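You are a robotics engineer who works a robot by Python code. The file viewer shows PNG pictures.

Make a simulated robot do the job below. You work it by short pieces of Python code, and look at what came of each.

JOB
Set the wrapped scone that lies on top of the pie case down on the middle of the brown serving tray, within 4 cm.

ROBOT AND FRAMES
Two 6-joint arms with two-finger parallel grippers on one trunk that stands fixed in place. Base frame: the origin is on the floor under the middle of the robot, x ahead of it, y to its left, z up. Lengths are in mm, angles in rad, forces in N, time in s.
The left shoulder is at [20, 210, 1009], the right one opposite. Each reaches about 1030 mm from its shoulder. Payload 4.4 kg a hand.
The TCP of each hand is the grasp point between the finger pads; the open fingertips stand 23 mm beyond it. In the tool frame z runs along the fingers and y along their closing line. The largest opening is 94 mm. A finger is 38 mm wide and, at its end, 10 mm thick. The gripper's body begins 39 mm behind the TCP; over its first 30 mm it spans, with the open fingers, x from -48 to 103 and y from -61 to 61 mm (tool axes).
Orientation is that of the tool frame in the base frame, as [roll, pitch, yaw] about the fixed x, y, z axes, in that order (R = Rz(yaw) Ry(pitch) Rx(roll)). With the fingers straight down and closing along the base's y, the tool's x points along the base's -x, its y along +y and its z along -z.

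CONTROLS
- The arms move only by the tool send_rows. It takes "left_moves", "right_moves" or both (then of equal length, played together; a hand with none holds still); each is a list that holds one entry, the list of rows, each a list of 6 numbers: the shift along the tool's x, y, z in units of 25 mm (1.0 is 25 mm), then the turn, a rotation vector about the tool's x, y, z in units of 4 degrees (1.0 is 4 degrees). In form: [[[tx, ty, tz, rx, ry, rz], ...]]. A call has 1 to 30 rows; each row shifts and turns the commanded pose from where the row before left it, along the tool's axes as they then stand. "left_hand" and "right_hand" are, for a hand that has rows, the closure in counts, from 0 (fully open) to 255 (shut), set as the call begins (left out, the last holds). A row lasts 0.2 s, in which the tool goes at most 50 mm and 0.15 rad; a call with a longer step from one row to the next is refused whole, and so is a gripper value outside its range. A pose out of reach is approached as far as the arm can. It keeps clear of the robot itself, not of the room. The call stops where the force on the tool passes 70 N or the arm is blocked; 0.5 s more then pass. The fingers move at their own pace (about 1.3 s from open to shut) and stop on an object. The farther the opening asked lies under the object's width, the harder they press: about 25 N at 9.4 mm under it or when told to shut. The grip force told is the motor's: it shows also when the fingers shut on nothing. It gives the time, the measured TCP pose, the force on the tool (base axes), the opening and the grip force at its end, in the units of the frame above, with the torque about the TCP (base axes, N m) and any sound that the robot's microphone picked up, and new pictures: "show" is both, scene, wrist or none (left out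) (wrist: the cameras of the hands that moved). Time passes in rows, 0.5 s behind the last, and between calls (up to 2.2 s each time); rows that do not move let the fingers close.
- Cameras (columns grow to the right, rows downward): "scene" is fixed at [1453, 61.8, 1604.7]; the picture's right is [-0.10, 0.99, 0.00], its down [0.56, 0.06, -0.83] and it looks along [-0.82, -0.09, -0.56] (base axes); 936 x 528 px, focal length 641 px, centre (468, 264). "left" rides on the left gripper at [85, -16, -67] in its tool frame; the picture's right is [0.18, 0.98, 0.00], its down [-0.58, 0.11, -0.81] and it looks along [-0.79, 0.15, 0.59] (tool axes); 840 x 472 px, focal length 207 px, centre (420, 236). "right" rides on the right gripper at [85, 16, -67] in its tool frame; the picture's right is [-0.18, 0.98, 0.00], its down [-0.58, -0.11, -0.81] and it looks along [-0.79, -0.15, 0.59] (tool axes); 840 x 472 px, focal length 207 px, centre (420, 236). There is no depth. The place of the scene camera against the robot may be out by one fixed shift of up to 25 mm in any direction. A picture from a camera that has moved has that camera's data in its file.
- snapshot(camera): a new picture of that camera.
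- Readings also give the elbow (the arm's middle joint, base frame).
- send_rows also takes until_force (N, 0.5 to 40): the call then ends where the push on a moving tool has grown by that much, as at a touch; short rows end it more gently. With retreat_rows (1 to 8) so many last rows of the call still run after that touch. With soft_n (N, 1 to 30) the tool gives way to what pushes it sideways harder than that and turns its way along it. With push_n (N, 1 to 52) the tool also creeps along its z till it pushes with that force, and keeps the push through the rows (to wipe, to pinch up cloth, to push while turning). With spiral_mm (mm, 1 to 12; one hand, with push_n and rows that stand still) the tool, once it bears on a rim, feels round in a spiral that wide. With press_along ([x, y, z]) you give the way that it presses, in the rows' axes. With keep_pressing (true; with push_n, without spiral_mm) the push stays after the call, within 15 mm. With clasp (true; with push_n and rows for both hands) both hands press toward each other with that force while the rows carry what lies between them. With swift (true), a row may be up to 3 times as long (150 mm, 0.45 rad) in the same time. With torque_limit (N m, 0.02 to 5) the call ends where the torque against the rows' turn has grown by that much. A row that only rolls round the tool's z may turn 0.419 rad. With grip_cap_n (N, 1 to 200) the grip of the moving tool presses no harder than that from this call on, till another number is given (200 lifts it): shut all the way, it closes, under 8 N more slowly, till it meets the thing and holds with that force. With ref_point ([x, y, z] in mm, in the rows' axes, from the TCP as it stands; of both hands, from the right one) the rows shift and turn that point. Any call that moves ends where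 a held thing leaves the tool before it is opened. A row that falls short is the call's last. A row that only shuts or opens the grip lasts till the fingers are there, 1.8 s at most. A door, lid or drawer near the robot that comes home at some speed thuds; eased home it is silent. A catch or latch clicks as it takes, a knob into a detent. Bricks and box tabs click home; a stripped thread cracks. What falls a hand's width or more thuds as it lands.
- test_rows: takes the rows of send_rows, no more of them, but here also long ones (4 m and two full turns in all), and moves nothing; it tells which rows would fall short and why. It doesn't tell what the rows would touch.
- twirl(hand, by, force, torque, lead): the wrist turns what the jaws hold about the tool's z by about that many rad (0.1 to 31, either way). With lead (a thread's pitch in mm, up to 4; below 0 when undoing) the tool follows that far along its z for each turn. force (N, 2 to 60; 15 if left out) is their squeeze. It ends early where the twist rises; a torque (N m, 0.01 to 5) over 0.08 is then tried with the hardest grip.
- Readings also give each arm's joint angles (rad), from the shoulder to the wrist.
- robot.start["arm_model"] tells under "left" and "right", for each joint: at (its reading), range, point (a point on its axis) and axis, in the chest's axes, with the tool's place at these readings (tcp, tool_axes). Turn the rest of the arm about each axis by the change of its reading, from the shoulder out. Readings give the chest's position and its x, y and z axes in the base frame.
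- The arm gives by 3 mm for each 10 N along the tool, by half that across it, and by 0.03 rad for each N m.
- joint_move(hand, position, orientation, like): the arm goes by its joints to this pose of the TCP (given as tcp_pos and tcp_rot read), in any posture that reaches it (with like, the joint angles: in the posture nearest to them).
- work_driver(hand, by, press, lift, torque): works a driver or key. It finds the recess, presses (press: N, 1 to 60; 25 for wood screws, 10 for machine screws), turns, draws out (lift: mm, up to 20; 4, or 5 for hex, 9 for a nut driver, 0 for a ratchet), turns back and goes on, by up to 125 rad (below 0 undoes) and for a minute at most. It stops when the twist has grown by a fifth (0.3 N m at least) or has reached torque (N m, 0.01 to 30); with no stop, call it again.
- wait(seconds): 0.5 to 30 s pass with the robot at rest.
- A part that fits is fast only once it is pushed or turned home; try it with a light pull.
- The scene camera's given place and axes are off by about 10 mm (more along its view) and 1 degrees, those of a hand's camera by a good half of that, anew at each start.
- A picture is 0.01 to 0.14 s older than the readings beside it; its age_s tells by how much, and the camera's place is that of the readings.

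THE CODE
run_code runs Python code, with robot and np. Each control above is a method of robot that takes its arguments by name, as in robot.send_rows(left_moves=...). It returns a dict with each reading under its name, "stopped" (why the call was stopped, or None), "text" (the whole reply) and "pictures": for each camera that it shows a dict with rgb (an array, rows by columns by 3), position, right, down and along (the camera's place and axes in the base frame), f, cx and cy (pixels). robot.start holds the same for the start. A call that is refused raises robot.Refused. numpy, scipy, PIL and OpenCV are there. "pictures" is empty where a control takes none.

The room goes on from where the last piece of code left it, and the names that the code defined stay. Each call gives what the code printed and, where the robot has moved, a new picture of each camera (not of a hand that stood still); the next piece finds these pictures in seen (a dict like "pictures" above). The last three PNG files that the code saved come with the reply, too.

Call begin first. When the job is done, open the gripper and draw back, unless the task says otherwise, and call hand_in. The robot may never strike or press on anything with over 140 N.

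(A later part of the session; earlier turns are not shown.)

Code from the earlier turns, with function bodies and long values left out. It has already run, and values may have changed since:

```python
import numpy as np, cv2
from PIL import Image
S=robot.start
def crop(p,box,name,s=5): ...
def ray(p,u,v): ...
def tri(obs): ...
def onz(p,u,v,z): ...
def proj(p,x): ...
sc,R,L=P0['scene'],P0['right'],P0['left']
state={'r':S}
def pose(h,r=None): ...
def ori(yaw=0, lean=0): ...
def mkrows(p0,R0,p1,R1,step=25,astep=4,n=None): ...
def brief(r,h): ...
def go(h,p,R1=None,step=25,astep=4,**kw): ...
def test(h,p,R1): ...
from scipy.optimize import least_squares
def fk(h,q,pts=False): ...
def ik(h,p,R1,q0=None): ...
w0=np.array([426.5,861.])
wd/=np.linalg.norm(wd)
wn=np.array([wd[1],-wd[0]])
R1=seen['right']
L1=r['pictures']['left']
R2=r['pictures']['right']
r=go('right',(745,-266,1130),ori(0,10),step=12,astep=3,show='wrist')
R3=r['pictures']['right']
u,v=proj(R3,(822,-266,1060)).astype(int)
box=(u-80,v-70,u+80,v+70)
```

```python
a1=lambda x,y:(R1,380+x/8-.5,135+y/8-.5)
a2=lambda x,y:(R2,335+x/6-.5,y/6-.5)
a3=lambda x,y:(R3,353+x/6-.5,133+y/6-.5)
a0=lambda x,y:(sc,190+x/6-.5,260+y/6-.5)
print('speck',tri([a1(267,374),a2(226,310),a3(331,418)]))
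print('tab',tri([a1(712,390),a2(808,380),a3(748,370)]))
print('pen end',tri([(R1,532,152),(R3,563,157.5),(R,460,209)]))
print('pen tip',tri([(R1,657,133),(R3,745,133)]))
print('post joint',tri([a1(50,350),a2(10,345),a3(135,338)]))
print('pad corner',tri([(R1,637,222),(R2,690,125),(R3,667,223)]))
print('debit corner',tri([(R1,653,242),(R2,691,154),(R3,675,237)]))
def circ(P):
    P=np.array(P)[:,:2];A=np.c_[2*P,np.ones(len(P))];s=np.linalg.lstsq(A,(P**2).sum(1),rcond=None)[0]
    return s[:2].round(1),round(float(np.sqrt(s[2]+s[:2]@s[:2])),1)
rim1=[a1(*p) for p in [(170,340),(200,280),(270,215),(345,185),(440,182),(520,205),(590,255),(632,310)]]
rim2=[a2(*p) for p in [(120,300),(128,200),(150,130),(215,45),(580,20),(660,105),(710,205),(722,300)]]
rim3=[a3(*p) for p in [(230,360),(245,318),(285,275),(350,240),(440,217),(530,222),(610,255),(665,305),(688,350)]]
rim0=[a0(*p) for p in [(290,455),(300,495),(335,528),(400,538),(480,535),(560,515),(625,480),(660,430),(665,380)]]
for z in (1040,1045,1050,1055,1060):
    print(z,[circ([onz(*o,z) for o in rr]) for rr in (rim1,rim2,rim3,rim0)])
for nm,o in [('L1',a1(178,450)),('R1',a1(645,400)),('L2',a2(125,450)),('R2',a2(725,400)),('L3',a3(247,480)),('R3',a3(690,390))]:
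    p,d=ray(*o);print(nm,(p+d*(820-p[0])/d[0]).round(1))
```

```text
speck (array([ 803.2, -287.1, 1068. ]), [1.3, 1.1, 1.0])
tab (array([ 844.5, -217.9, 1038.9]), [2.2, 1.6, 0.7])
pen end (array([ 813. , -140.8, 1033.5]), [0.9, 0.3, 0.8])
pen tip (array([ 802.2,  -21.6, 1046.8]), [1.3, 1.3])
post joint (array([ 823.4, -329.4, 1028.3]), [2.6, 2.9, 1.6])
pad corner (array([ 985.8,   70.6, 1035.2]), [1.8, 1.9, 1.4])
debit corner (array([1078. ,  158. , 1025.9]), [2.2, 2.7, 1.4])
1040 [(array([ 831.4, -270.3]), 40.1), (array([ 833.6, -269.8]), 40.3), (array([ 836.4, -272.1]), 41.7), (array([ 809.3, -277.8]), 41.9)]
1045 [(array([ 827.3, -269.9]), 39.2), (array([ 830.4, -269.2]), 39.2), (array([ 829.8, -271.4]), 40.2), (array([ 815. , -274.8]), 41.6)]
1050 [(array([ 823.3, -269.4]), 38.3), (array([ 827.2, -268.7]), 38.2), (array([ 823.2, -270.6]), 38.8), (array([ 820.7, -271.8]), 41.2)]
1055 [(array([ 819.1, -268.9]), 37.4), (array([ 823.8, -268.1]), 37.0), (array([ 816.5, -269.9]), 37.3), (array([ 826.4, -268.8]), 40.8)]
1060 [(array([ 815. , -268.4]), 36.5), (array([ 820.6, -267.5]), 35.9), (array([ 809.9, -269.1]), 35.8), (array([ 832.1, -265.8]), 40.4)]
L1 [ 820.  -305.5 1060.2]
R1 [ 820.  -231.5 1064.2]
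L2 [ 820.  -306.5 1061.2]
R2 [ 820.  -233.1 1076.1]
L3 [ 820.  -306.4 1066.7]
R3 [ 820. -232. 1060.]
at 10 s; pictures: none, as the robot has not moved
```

```python
for uv in [(264,289),(265,299)]:
    p,d=ray(sc,*uv);print([(p+d*(x-p[0])/d[0]).round(1) for x in (800,815,830)])
r=go('right',(775,-285,1150),ori(10,15),step=10,astep=2.5)
r=go('right',(806,-278,1140),ori(20,20),step=10,astep=2.5,show='wrist');R4=r['pictures']['right']
def overlay(p,name,box,s=4,extra=[]):
    im=cv2.resize(np.ascontiguousarray(p['rgb'][box[1]:box[3],box[0]:box[2]]),None,fx=s,fy=s,interpolation=cv2.INTER_CUBIC)
    for x,c in extra:
        u,v=proj(p,x);cv2.circle(im,(int((u+.5-box[0])*s),int((v+.5-box[1])*s)),3,c,-1)
    Image.fromarray(im).save(name)
def marks():
    P,Rr=pose('right');w=state['r']['right_width']/2
    ex=[(P+Rr.apply([x,y,z]),(255,0,0)) for x in (-19,0,19) for y in (-w,w) for z in (23,0)]+[(P,(255,255,0))]
    return ex
ring=[(np.array([828+39.5*np.cos(t),-270+39.5*np.sin(t),1046]),(0,255,0)) for t in np.linspace(0,6.28,30)]
overlay(R4,'a.png',(280,20,600,290),3,marks()+ring)
```

```text
[array([ 800. , -277.7, 1101.6]), array([ 815. , -269.9, 1113.2]), array([ 830. , -262.1, 1124.7])]
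[array([ 800. , -279.4, 1084.9]), array([ 815. , -271.6, 1096.8]), array([ 830. , -263.8, 1108.8])]
right pos [775.9, -286.5, 1150.5] rot [3.138, 0.258, -2.971] F [1.5, 0.2, -0.8] w 94.1 gf 0.0 q [-0.133, 0.7, 0.0, 1.068, -0.353, 1.175, 0.021] elbow [351.0, -280.6, 1336.0] stopped None
right pos [805.5, -277.9, 1141.1] rot [-3.139, 0.342, -2.793] F [0.4, 0.2, -0.3] w 94.1 gf 0.1 q [-0.12, 0.756, 0.0, 0.983, -0.286, 1.114, -0.197] elbow [366.3, -272.7, 1315.8] stopped None
at 13 s; pictures: scene, right, a.png
```

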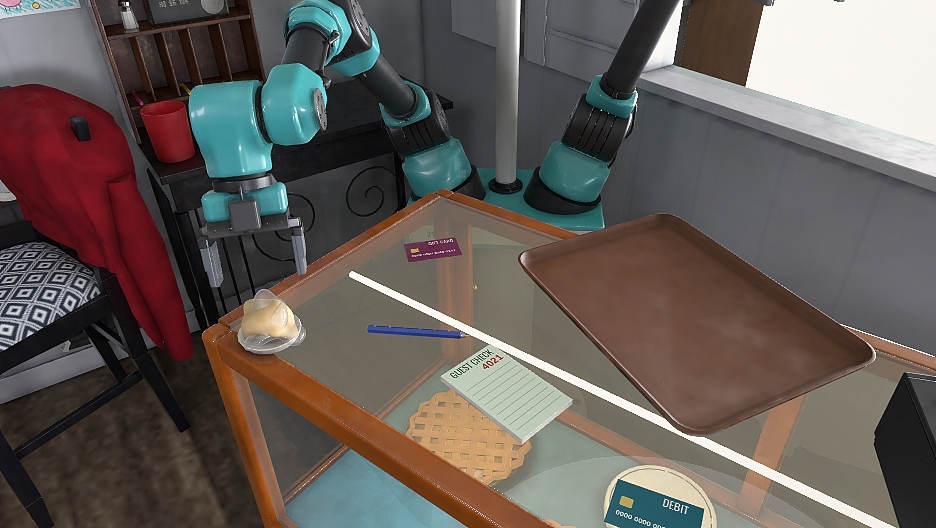

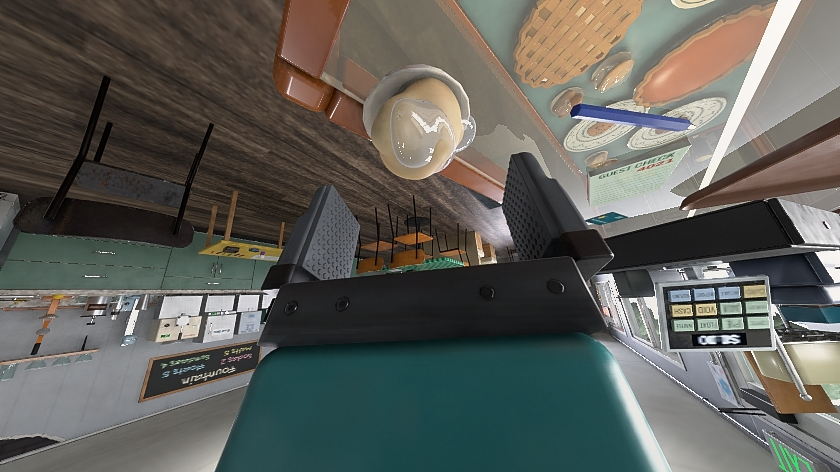

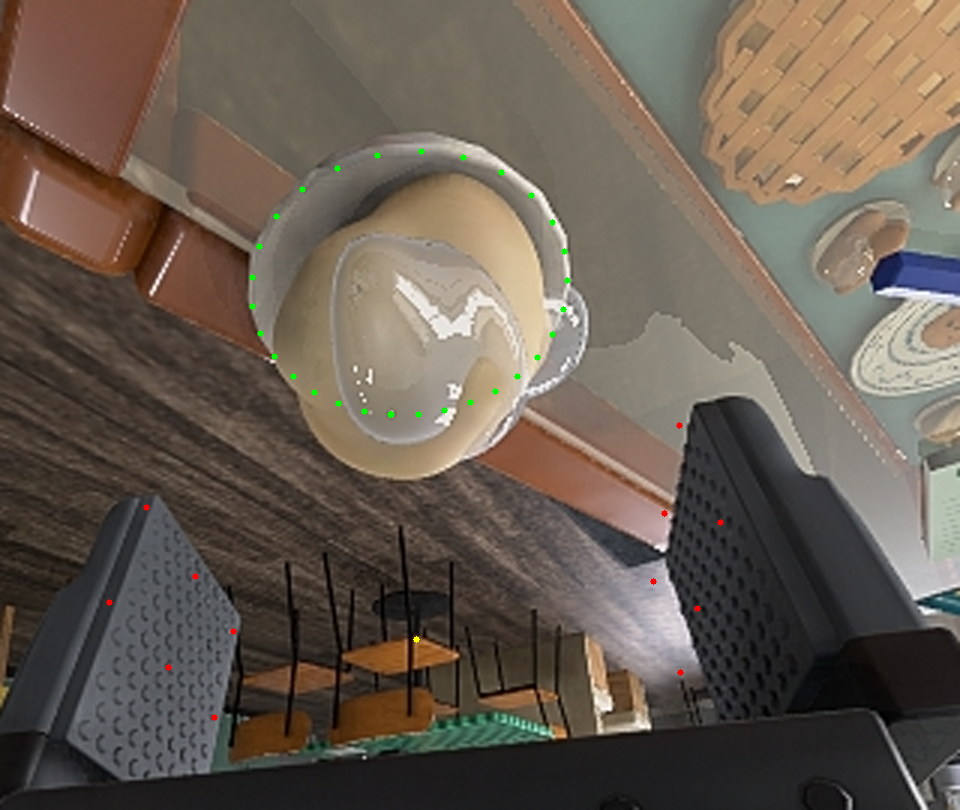

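```python
G=np.array([825,-273,1071.]);RG=ori(20,20);az=RG.apply([0,0,1])
r=go('right',G-35*az,RG,step=6,until_force=4,show='both');R5=r['pictures']['right']
overlay(R5,'a.png',(280,50,600,290),3,marks()+ring)
crop(r['pictures']['scene'],(170,190,370,380),'b.png',5)
```

```text
right pos [815.0, -277.1, 1102.8] rot [3.138, 0.356, -2.794] F [0.2, 0.0, -0.2] w 94.1 gf 0.0 q [-0.101, 0.784, 0.0, 1.021, -0.281, 1.037, -0.199] elbow [377.1, -276.9, 1301.9] stopped None
at 15 s; pictures: scene, right, a.png, b.png
```

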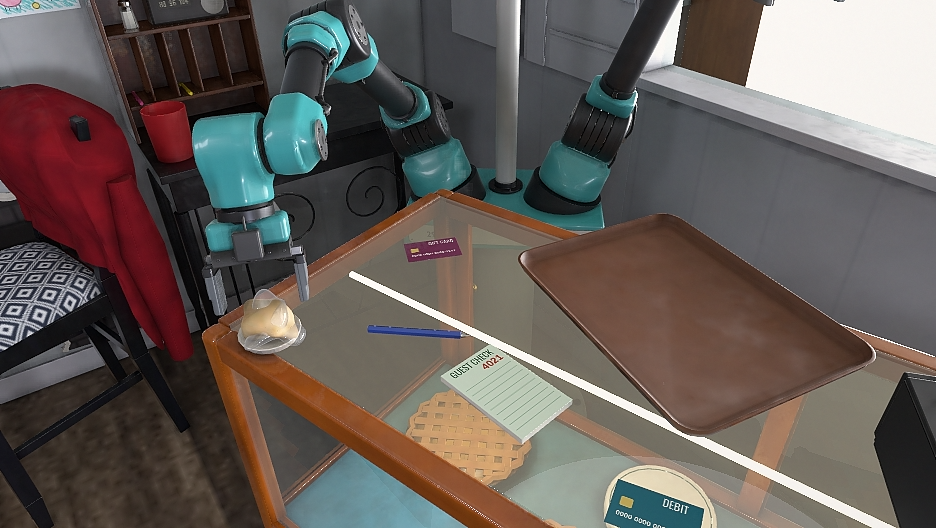

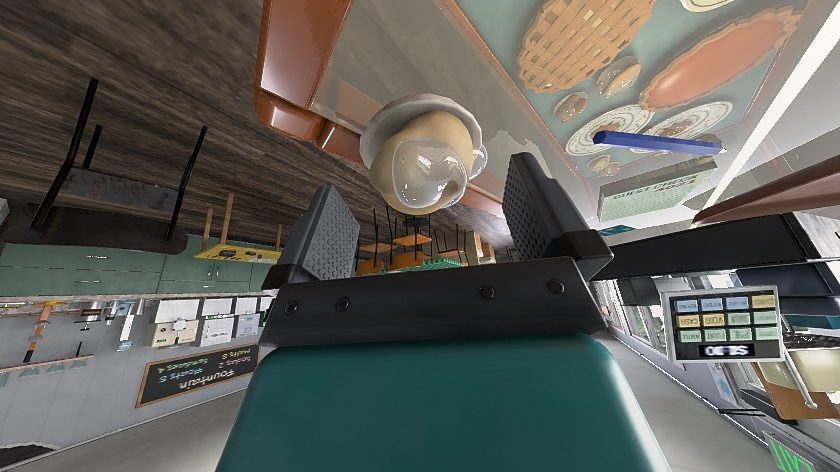

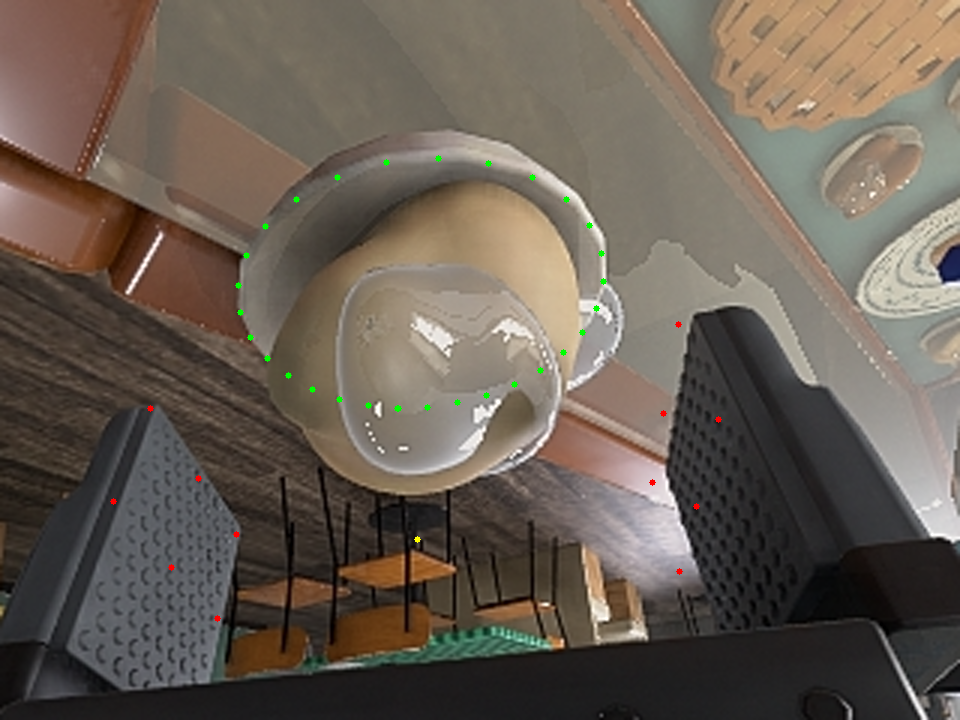

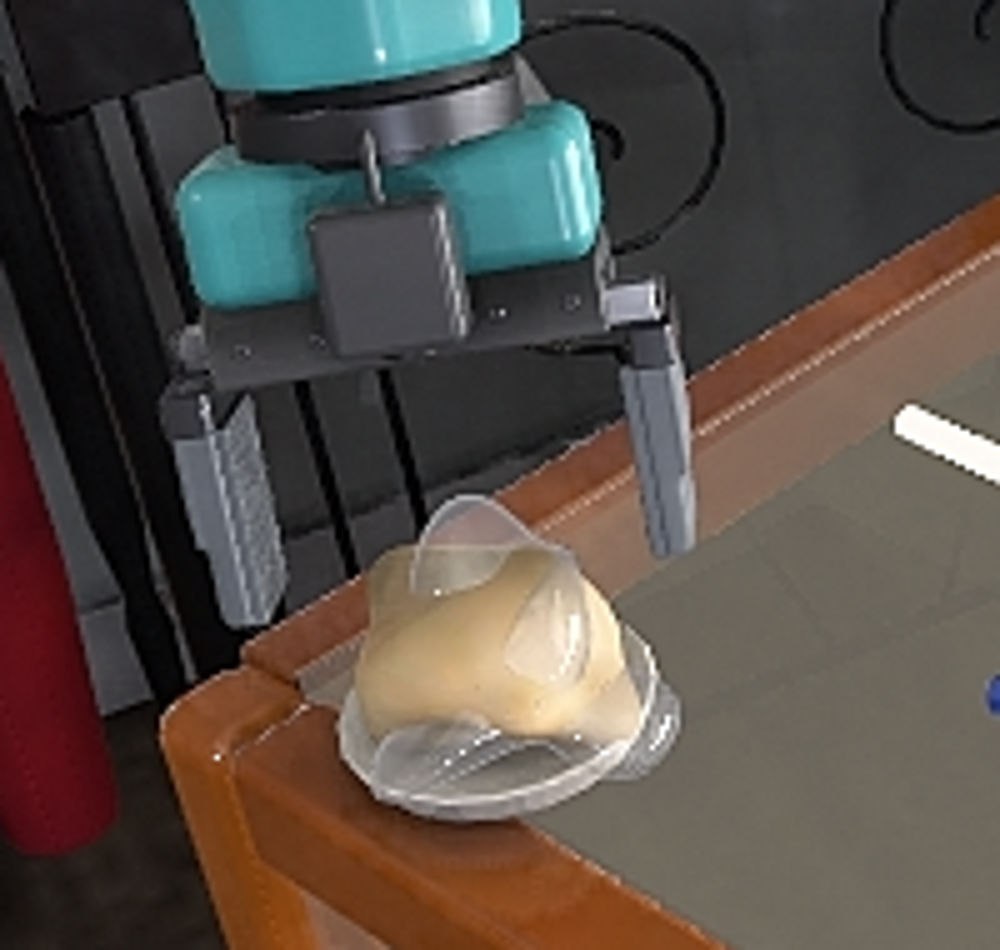

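```python
G=np.array([825,-272.5,1069.])
r=go('right',G,RG,step=4,until_force=3,show='both');R6=r['pictures']['right']
overlay(R6,'a.png',(280,50,600,290),3,marks()+ring)
crop(r['pictures']['scene'],(170,190,370,380),'b.png',5)
```

```text
right pos [823.3, -271.7, 1070.9] rot [-3.136, 0.352, -2.791] F [0.0, 0.1, 0.3] w 94.1 gf 0.1 q [-0.093, 0.822, 0.0, 1.037, -0.297, 0.984, -0.187] elbow [388.8, -276.5, 1290.5] stopped None
at 18 s; pictures: scene, right, a.png, b.png
```

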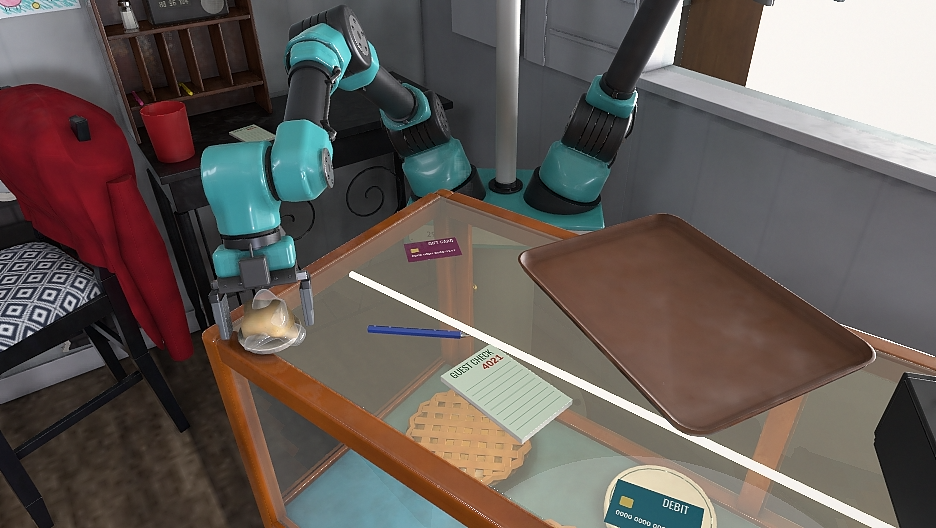

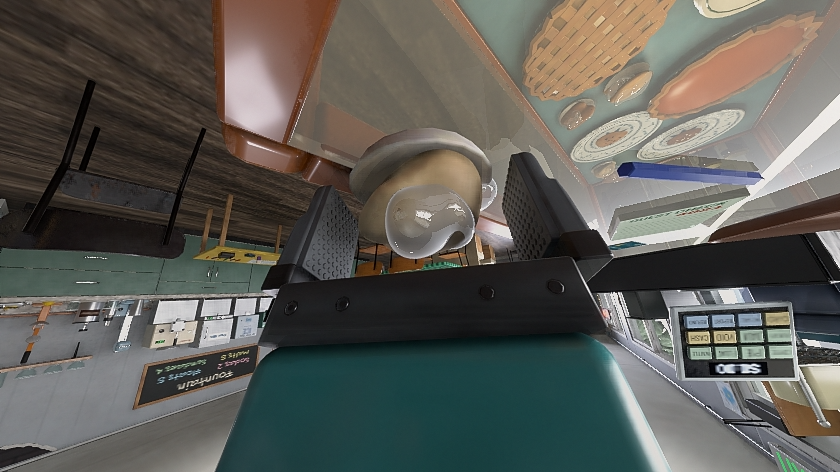

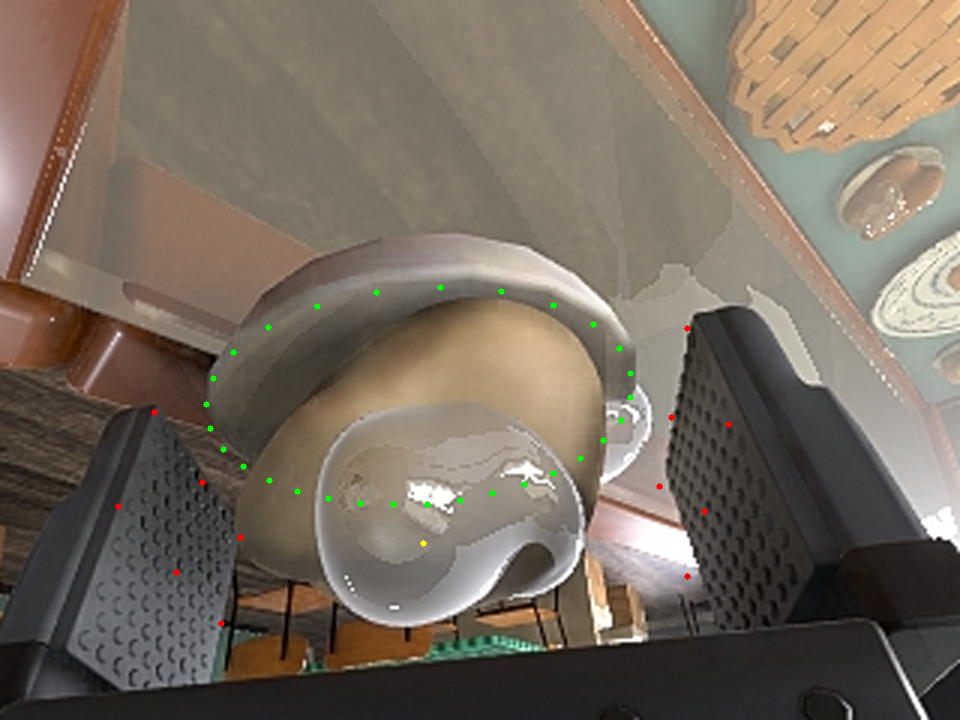

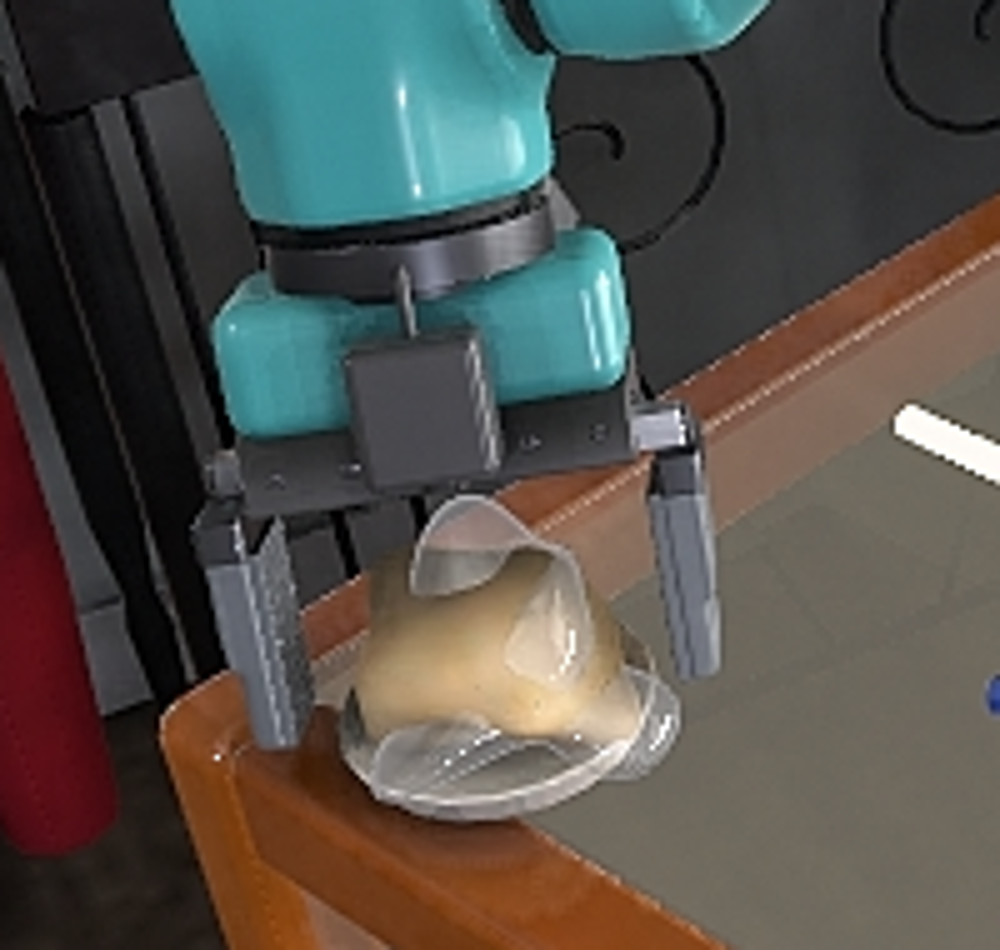

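```python
r=robot.send_rows(right_moves=[[[0,0,.07,0,0,0]]*2],until_force=3);state['r']=r;brief(r,'right')
r=robot.send_rows(right_moves=[[[0]*6]*8],right_hand=255,grip_cap_n=9,show='both');state['r']=r;brief(r,'right');print(r['text'])
overlay(r['pictures']['right'],'a.png',(280,50,600,290),3,ring)
crop(r['pictures']['scene'],(170,190,370,380),'b.png',5)
```

```text
right pos [824.4, -272.2, 1068.2] rot [-3.136, 0.352, -2.791] F [0.4, 0.3, 0.4] w 94.1 gf 0.1 q [-0.091, 0.827, 0.0, 1.035, -0.297, 0.981, -0.188] elbow [389.6, -275.9, 1288.9] stopped None
right pos [824.8, -272.7, 1067.2] rot [3.141, 0.351, -2.791] F [0.3, 1.1, 2.7] w 65.9 gf 6.9 q [-0.089, 0.829, 0.0, 1.026, -0.286, 0.99, -0.199] elbow [390.0, -275.7, 1290.1] stopped None
t: 22.8
left_tcp_pos: [483.7, 419.3, 1407.9]
left_tcp_rot: [-3.141, 0.001, -2.883]
left_force: [0.8, -0.1, -0.5]
left_mean force: [-0.04, 0.0, 0.04]
left_torque: [0.01, 0.0, -0.03]
left_width: 94.3
left_finger_force: 0.1
left_joint angles: [-0.143, 0.164, 0.0, 1.147, -0.36, 1.862, 0.302]
left_elbow: [135.1, 350.9, 1442.4]
right_tcp_pos: [824.8, -272.7, 1067.2]
right_tcp_rot: [3.141, 0.351, -2.791]
right_force: [0.3, 1.1, 2.7]
right_mean force: [0.21, -0.05, 1.62]
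right_torque: [0.19, 0.02, -0.01]
right_width: 65.9
right_finger_force: 6.9
right_joint angles: [-0.089, 0.829, 0.0, 1.026, -0.286, 0.99, -0.199]
right_elbow: [390.0, -275.7, 1290.1]
right joints allow a turn about the tool's z of: [3.142, -2.793]
chest position: [0.0, -0.7, 1008.9]
chest axes: [[1.0, 0.0001, 0.0001], [-0.0001, 1.0, -0.0001], [-0.0001, 0.0001, 1.0]]
at 23 s; pictures: scene, right, a.png, b.png
```

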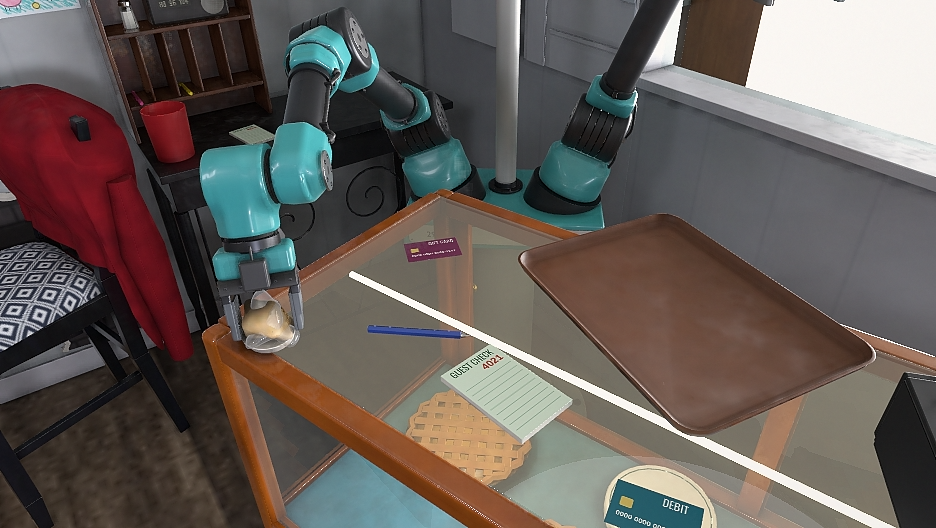

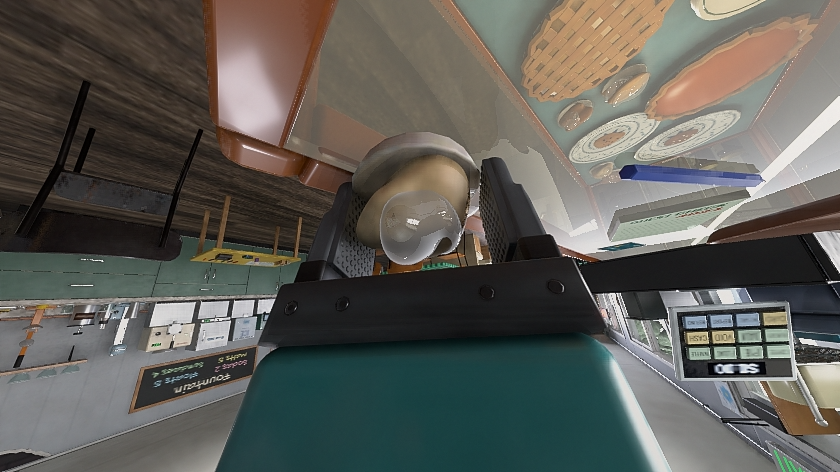

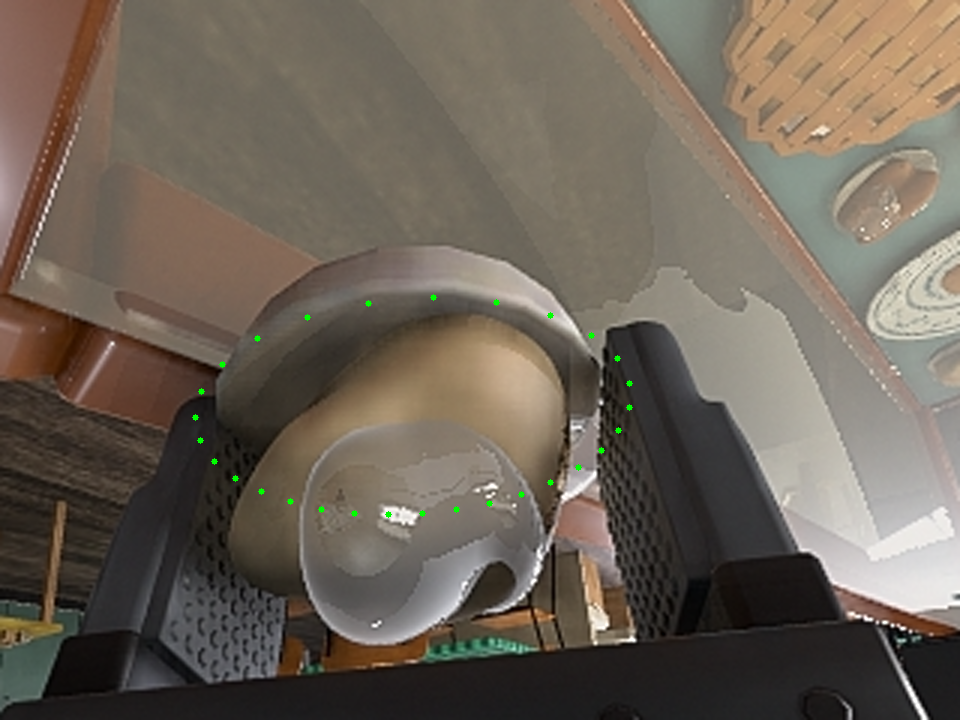

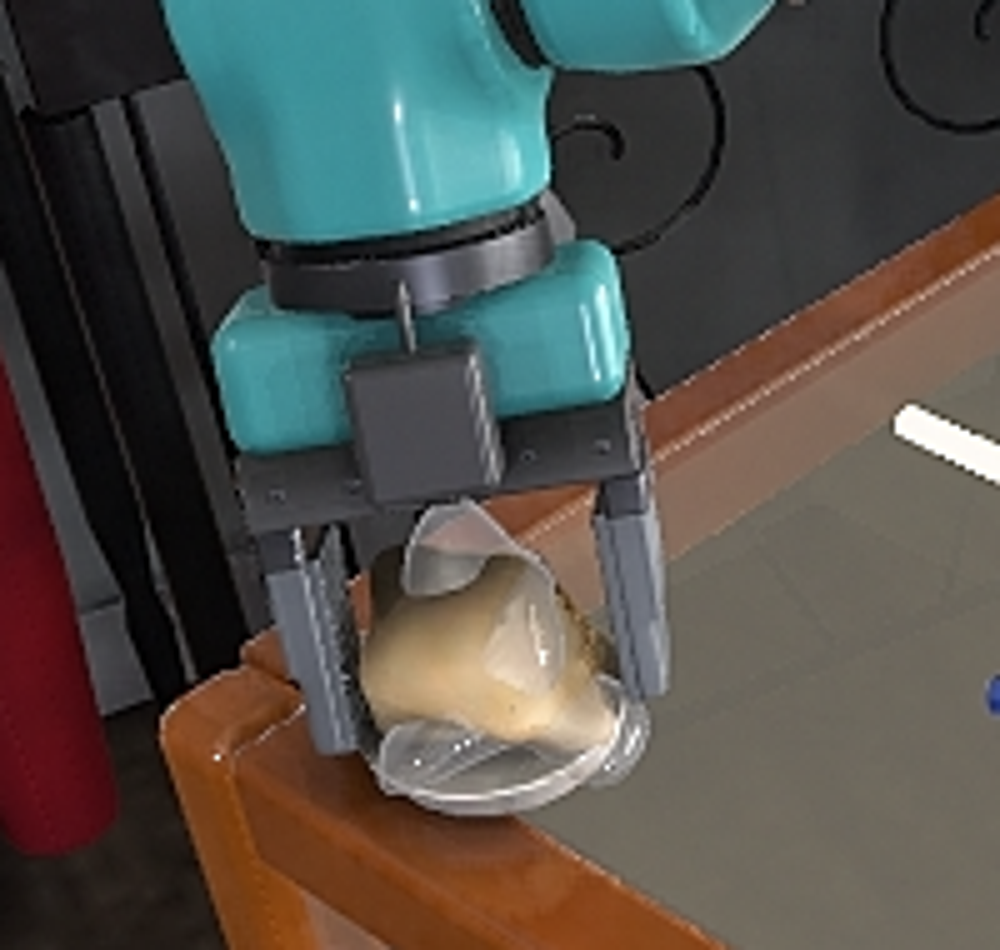

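```python
r=robot.send_rows(right_moves=[[[0]*6]*3],right_hand=255,grip_cap_n=5);state['r']=r;brief(r,'right');print(r.get('right_mean force'))
p,_=pose('right')
r=go('right',p+[0,0,15],step=3)
r=robot.send_rows(right_moves=[[[0]*6]*3],show='both');state['r']=r;brief(r,'right');print(r.get('right_mean force'))
overlay(r['pictures']['right'],'a.png',(280,50,600,290),3,[])
crop(r['pictures']['scene'],(170,190,370,380),'b.png',5)
```

```text
right pos [824.6, -272.7, 1067.3] rot [-3.139, 0.351, -2.788] F [-0.6, -0.9, 1.5] w 65.6 gf 4.8 q [-0.091, 0.827, 0.0, 1.03, -0.293, 0.988, -0.195] elbow [391.5, -275.1, 1287.5] stopped None
[0.56, 0.14, 1.72]
right pos [825.1, -271.5, 1080.1] rot [-3.137, 0.35, -2.789] F [0.1, 0.9, 0.1] w 63.6 gf 3.7 q [-0.096, 0.826, 0.0, 1.0, -0.29, 1.021, -0.199] elbow [392.8, -271.8, 1289.4] stopped None
right pos [825.1, -271.6, 1080.1] rot [-3.137, 0.35, -2.789] F [-0.5, -0.4, -1.6] w 63.7 gf 2.7 q [-0.096, 0.826, 0.0, 1.0, -0.29, 1.021, -0.199] elbow [392.8, -271.8, 1289.4] stopped None
[-0.11, 0.34, -0.84]
at 26 s; pictures: scene, right, a.png, b.png
```

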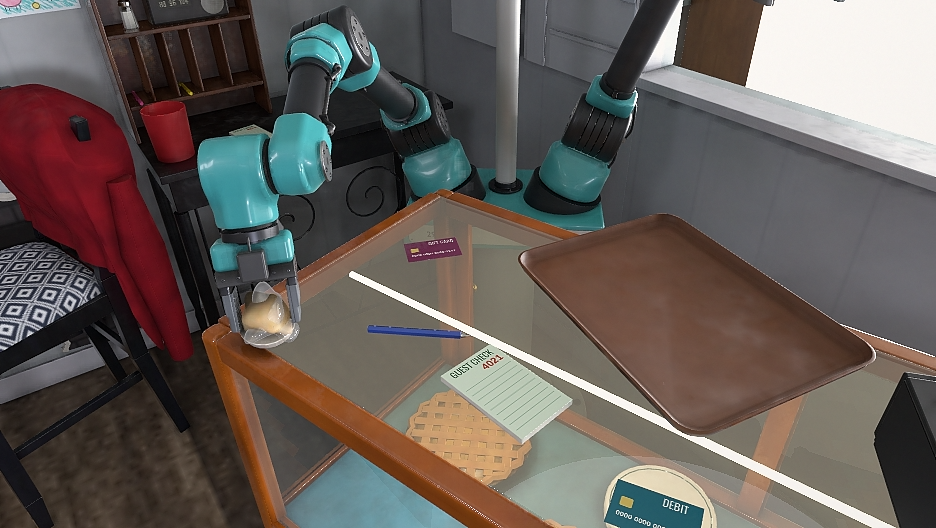

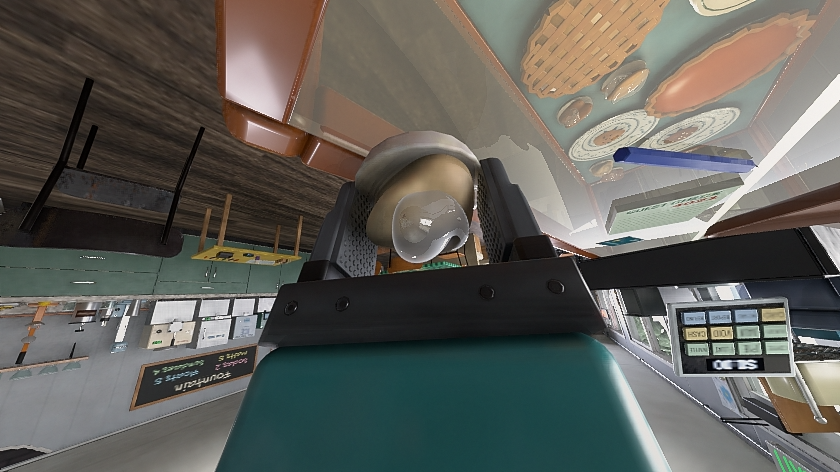

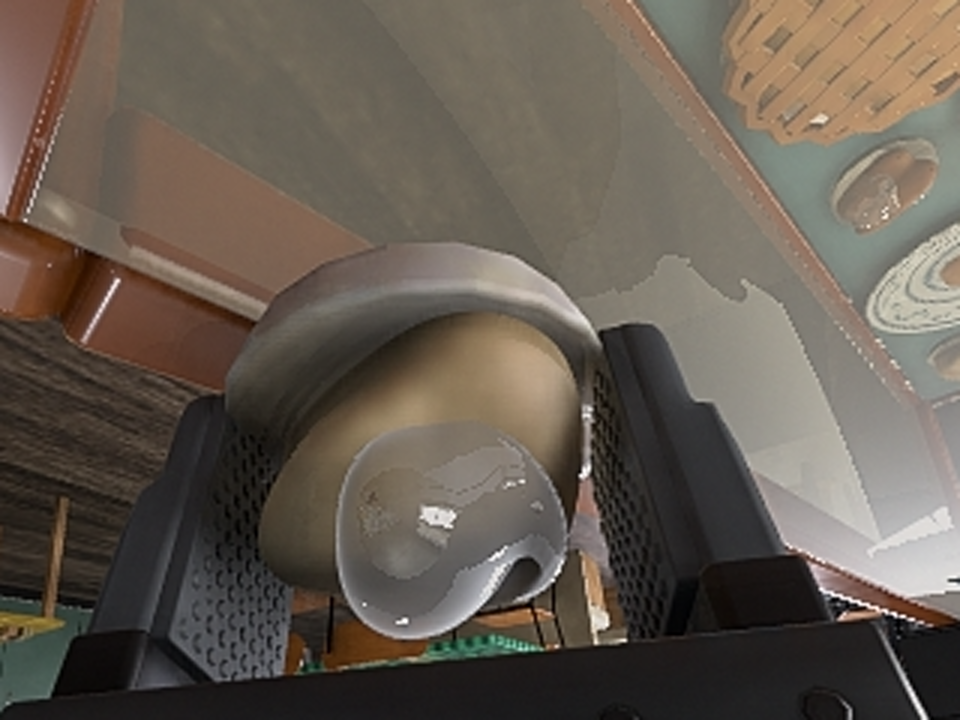

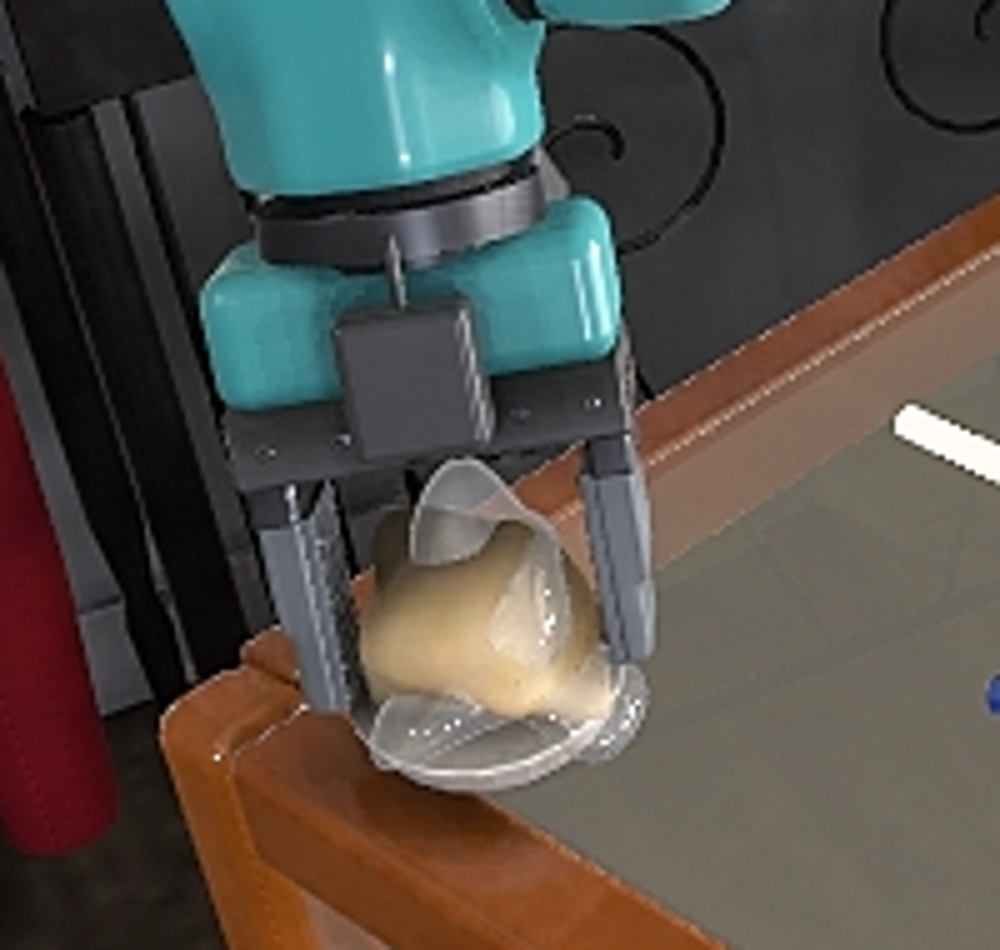

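```python
r=go('right',(790,-230,1086),RG,step=5)
for i in range(3):
    r=robot.send_rows(right_moves=[[[0]*6]*2]);state['r']=r;print(r['t'],r['right_width'],r['right_finger_force'],r.get('right_mean force'))
p=robot.snapshot(camera='right')['pictures']['right']
overlay(p,'a.png',(280,50,600,290),3,[])
```

```text
right pos [790.7, -230.5, 1088.3] rot [3.137, 0.35, -2.802] F [-0.4, 0.2, -0.1] w 63.7 gf 3.0 q [-0.157, 0.735, 0.0, 1.206, -0.326, 0.927, -0.082] elbow [359.3, -269.0, 1330.0] stopped None
28.9 63.7 2.9 [-0.07, -0.19, -0.81]
29.4 63.7 3.1 [-0.12, -0.26, -0.69]
29.9 63.7 3.4 [0.23, 0.07, -0.79]
at 30 s; pictures: scene, right, a.png
```

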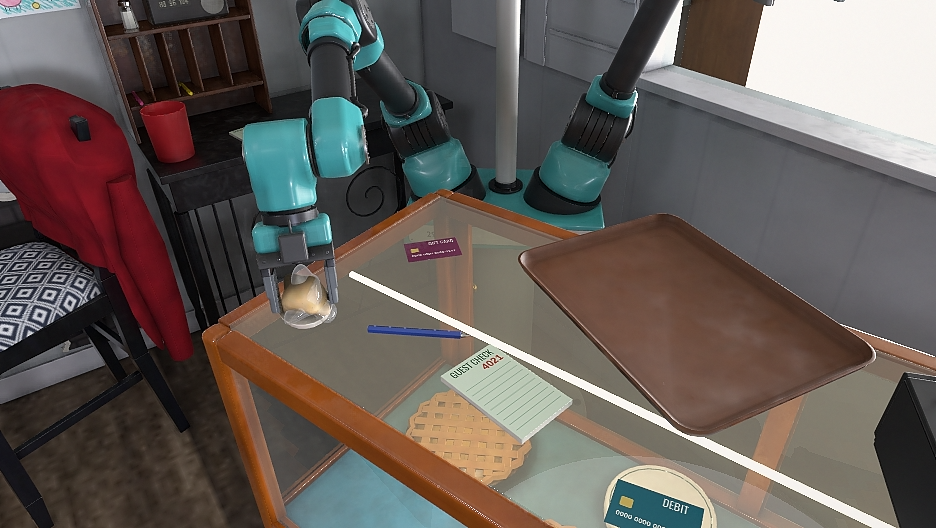

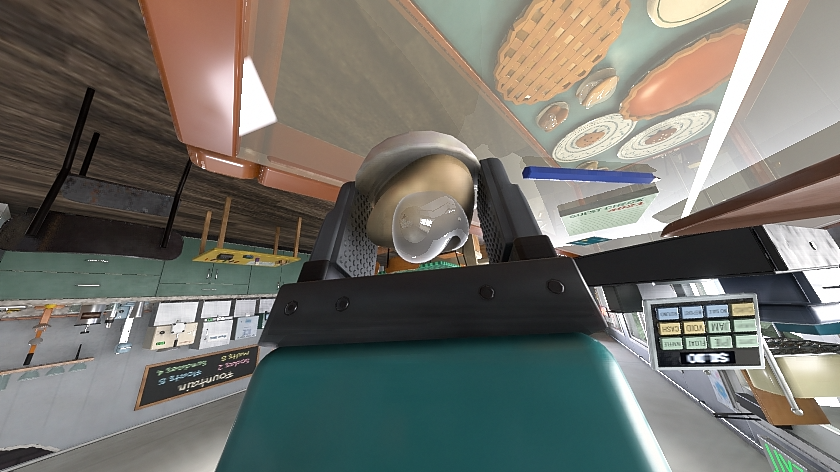

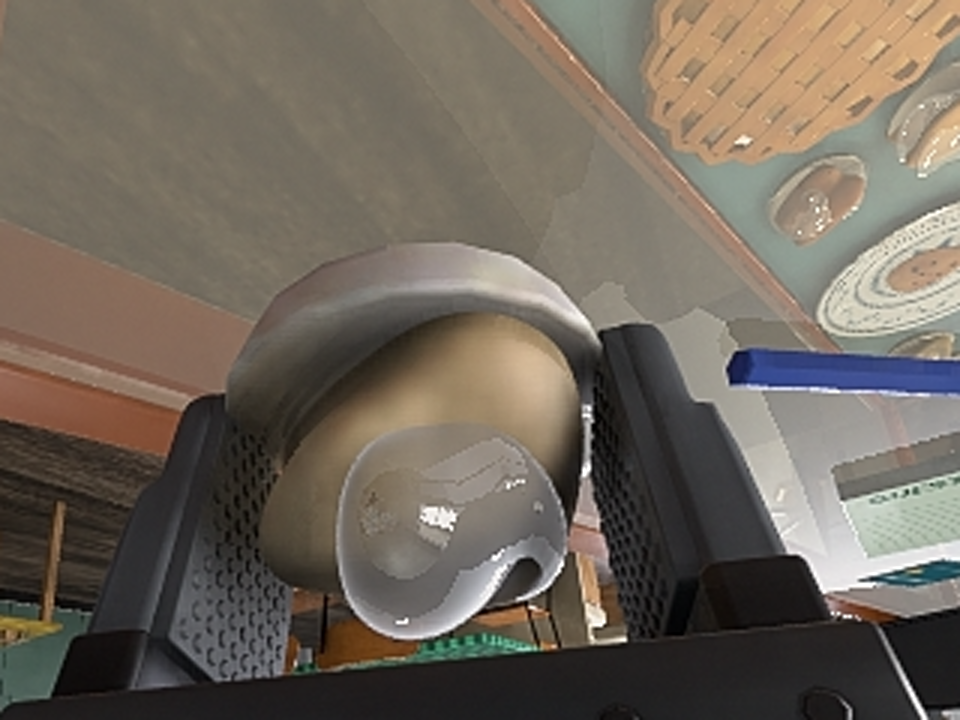

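```python
E={'L':(L,(300,40),4,[[(230,355),(415,283),(640,193),(760,140)],[(862,220),(861,400),(857,560)],[(520,830),(630,808),(755,785)],[(185,465),(300,615),(445,815)]]),
   'R':(R,(440,0),3,[[(430,358),(650,225),(750,165),(1030,3)],[(1000,485),(1045,405),(1195,135)],[(520,688),(700,630),(930,548)],[(390,470),(430,575),(462,670)]]),
   'S':(sc,(490,190),3,[[(130,177),(270,135),(480,77)],[(600,100),(850,268),(1110,440)],[(1120,528),(900,627),(700,715)],[(110,245),(300,450),(520,680)]])}
def fit(k,z):
    p,o,s,ed=E[k]
    pts=[[onz(p,o[0]+x/s-.5,o[1]+y/s-.5,z)[:2] for x,y in e] for e in ed]
    def f(x):
        u=np.array([np.cos(x[2]),np.sin(x[2])]);v=np.array([-u[1],u[0]]);res=[]
        for e,(n,d) in zip(pts,[(-u,x[3]),(v,x[4]),(u,x[3]),(-v,x[4])]):
            res+=[(q-x[:2])@n-d for q in e]
        return res
    s=least_squares(f,[715,280,.55,200,150]);return s.x.round(2),round(float(np.std(s.fun)),1)
for z in (1050,1055,1060,1065):
    for k in E: print(z,k,*fit(k,z))
print(test('right',(715,280,1125),ori(33,20)))
print(test('right',(715,280,1070),ori(33,20)))
crop(L1,(140,0,420,220),'a.png',4)
```

```text
1050 L [7.2719e+02 2.6972e+02 5.4000e-01 1.9630e+02 1.4948e+02] 1.1
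1050 R [7.2659e+02 2.6586e+02 5.5000e-01 1.9889e+02 1.4681e+02] 1.8
1050 S [6.9559e+02 2.8429e+02 5.5000e-01 2.0841e+02 1.6285e+02] 1.5
1055 L [7.2283e+02 2.6809e+02 5.4000e-01 1.9353e+02 1.4739e+02] 1.1
1055 R [7.2217e+02 2.5970e+02 5.5000e-01 1.9610e+02 1.4473e+02] 1.7
1055 S [7.0242e+02 2.8227e+02 5.5000e-01 2.0652e+02 1.6141e+02] 1.5
1060 L [7.1846e+02 2.6650e+02 5.4000e-01 1.9076e+02 1.4531e+02] 1.1
1060 R [7.1776e+02 2.5357e+02 5.5000e-01 1.9330e+02 1.4267e+02] 1.7
1060 S [7.0923e+02 2.8026e+02 5.5000e-01 2.0465e+02 1.5992e+02] 1.5
1065 L [7.1412e+02 2.6488e+02 5.4000e-01 1.8801e+02 1.4321e+02] 1.0
1065 R [7.1335e+02 2.4746e+02 5.5000e-01 1.9053e+02 1.4062e+02] 1.7
1065 S [7.1605e+02 2.7824e+02 5.5000e-01 2.0278e+02 1.5843e+02] 1.5
every row is in reach
every row is in reach
at 30 s; pictures: scene, a.png
```

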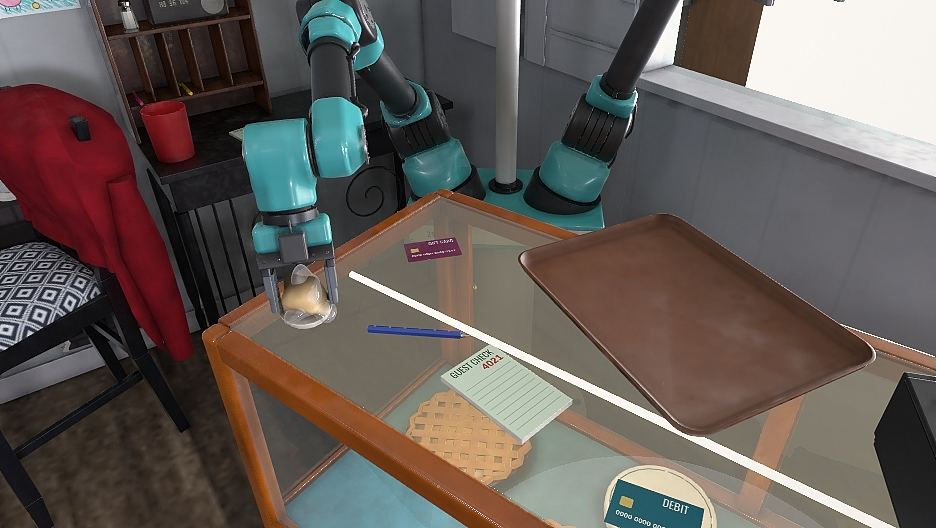

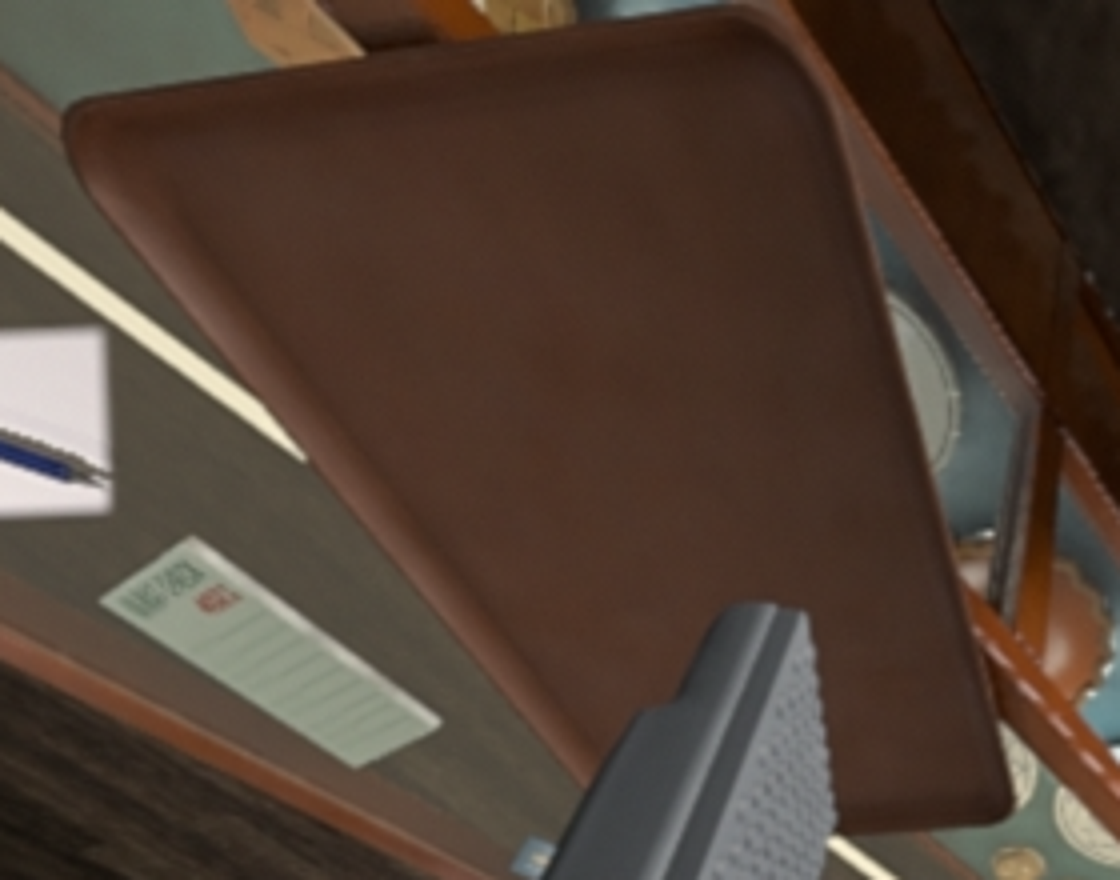

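```python
np.set_printoptions(suppress=True)
E['L1']=(L1,(140,0),4,[[(110,95),(360,57),(580,22),(700,8)],[(835,120),(890,310),(960,570),(1005,750)],[(840,833),(900,830),(980,824)],[(90,195),(305,455),(585,790)]])
for z in (1045,1050,1055,1060): print(z,fit('L1',z),fit('L',z))
r=go('right',(770,-200,1122),RG,step=6)
r=go('right',(740,20,1122),ori(26,20),step=12)
assert r['right_width']>58 and r['stopped'] is None
r=go('right',(722,268,1118),ori(32,20),step=12,show='both')
L2=robot.snapshot(camera='left')['pictures']['left']
crop(L2,(140,0,420,220),'a.png',4)
crop(r['pictures']['scene'],(490,130,900,450),'b.png',3)
```

```text
1045 (array([732.04, 271.37,   0.54, 199.84, 151.01]), 0.6) (array([731.54, 271.3 ,   0.54, 199.05, 151.6 ]), 1.1)
1050 (array([728.24, 272.66,   0.54, 197.51, 149.26]), 0.6) (array([727.19, 269.72,   0.54, 196.3 , 149.48]), 1.1)
1055 (array([724.43, 273.96,   0.54, 195.18, 147.49]), 0.5) (array([722.83, 268.09,   0.54, 193.53, 147.39]), 1.1)
1060 (array([720.64, 275.27,   0.54, 192.87, 145.75]), 0.5) (array([718.46, 266.5 ,   0.54, 190.76, 145.31]), 1.1)
right pos [780.1, -213.6, 1107.0] rot [-3.137, 0.35, -2.789] F [0.0, -0.1, 0.4] w 55.8 gf 6.7 q [-0.19, 0.703, 0.0, 1.236, -0.342, 0.939, -0.056] elbow [347.9, -266.3, 1339.7] stopped stopped in row 7 (right hand): the held thing left the tool; the commanded pose is now the measured one
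right pos [739.3, 20.0, 1120.7] rot [3.141, 0.351, -2.689] F [-0.7, 0.5, -0.9] w 49.0 gf 4.1 q [-0.496, 0.785, 0.0, 1.26, -0.391, 0.937, 0.195] elbow [338.1, -154.3, 1349.1] stopped None
Traceback (most recent call last):
  File "code16", line 7, in <module>
    assert r['right_width']>58 and r['stopped'] is None
           ^^^^^^^^^^^^^^^^^^^^^^^^^^^^^^^^^^^^^^^^^^^^
AssertionError
at 36 s; pictures: scene, right
```

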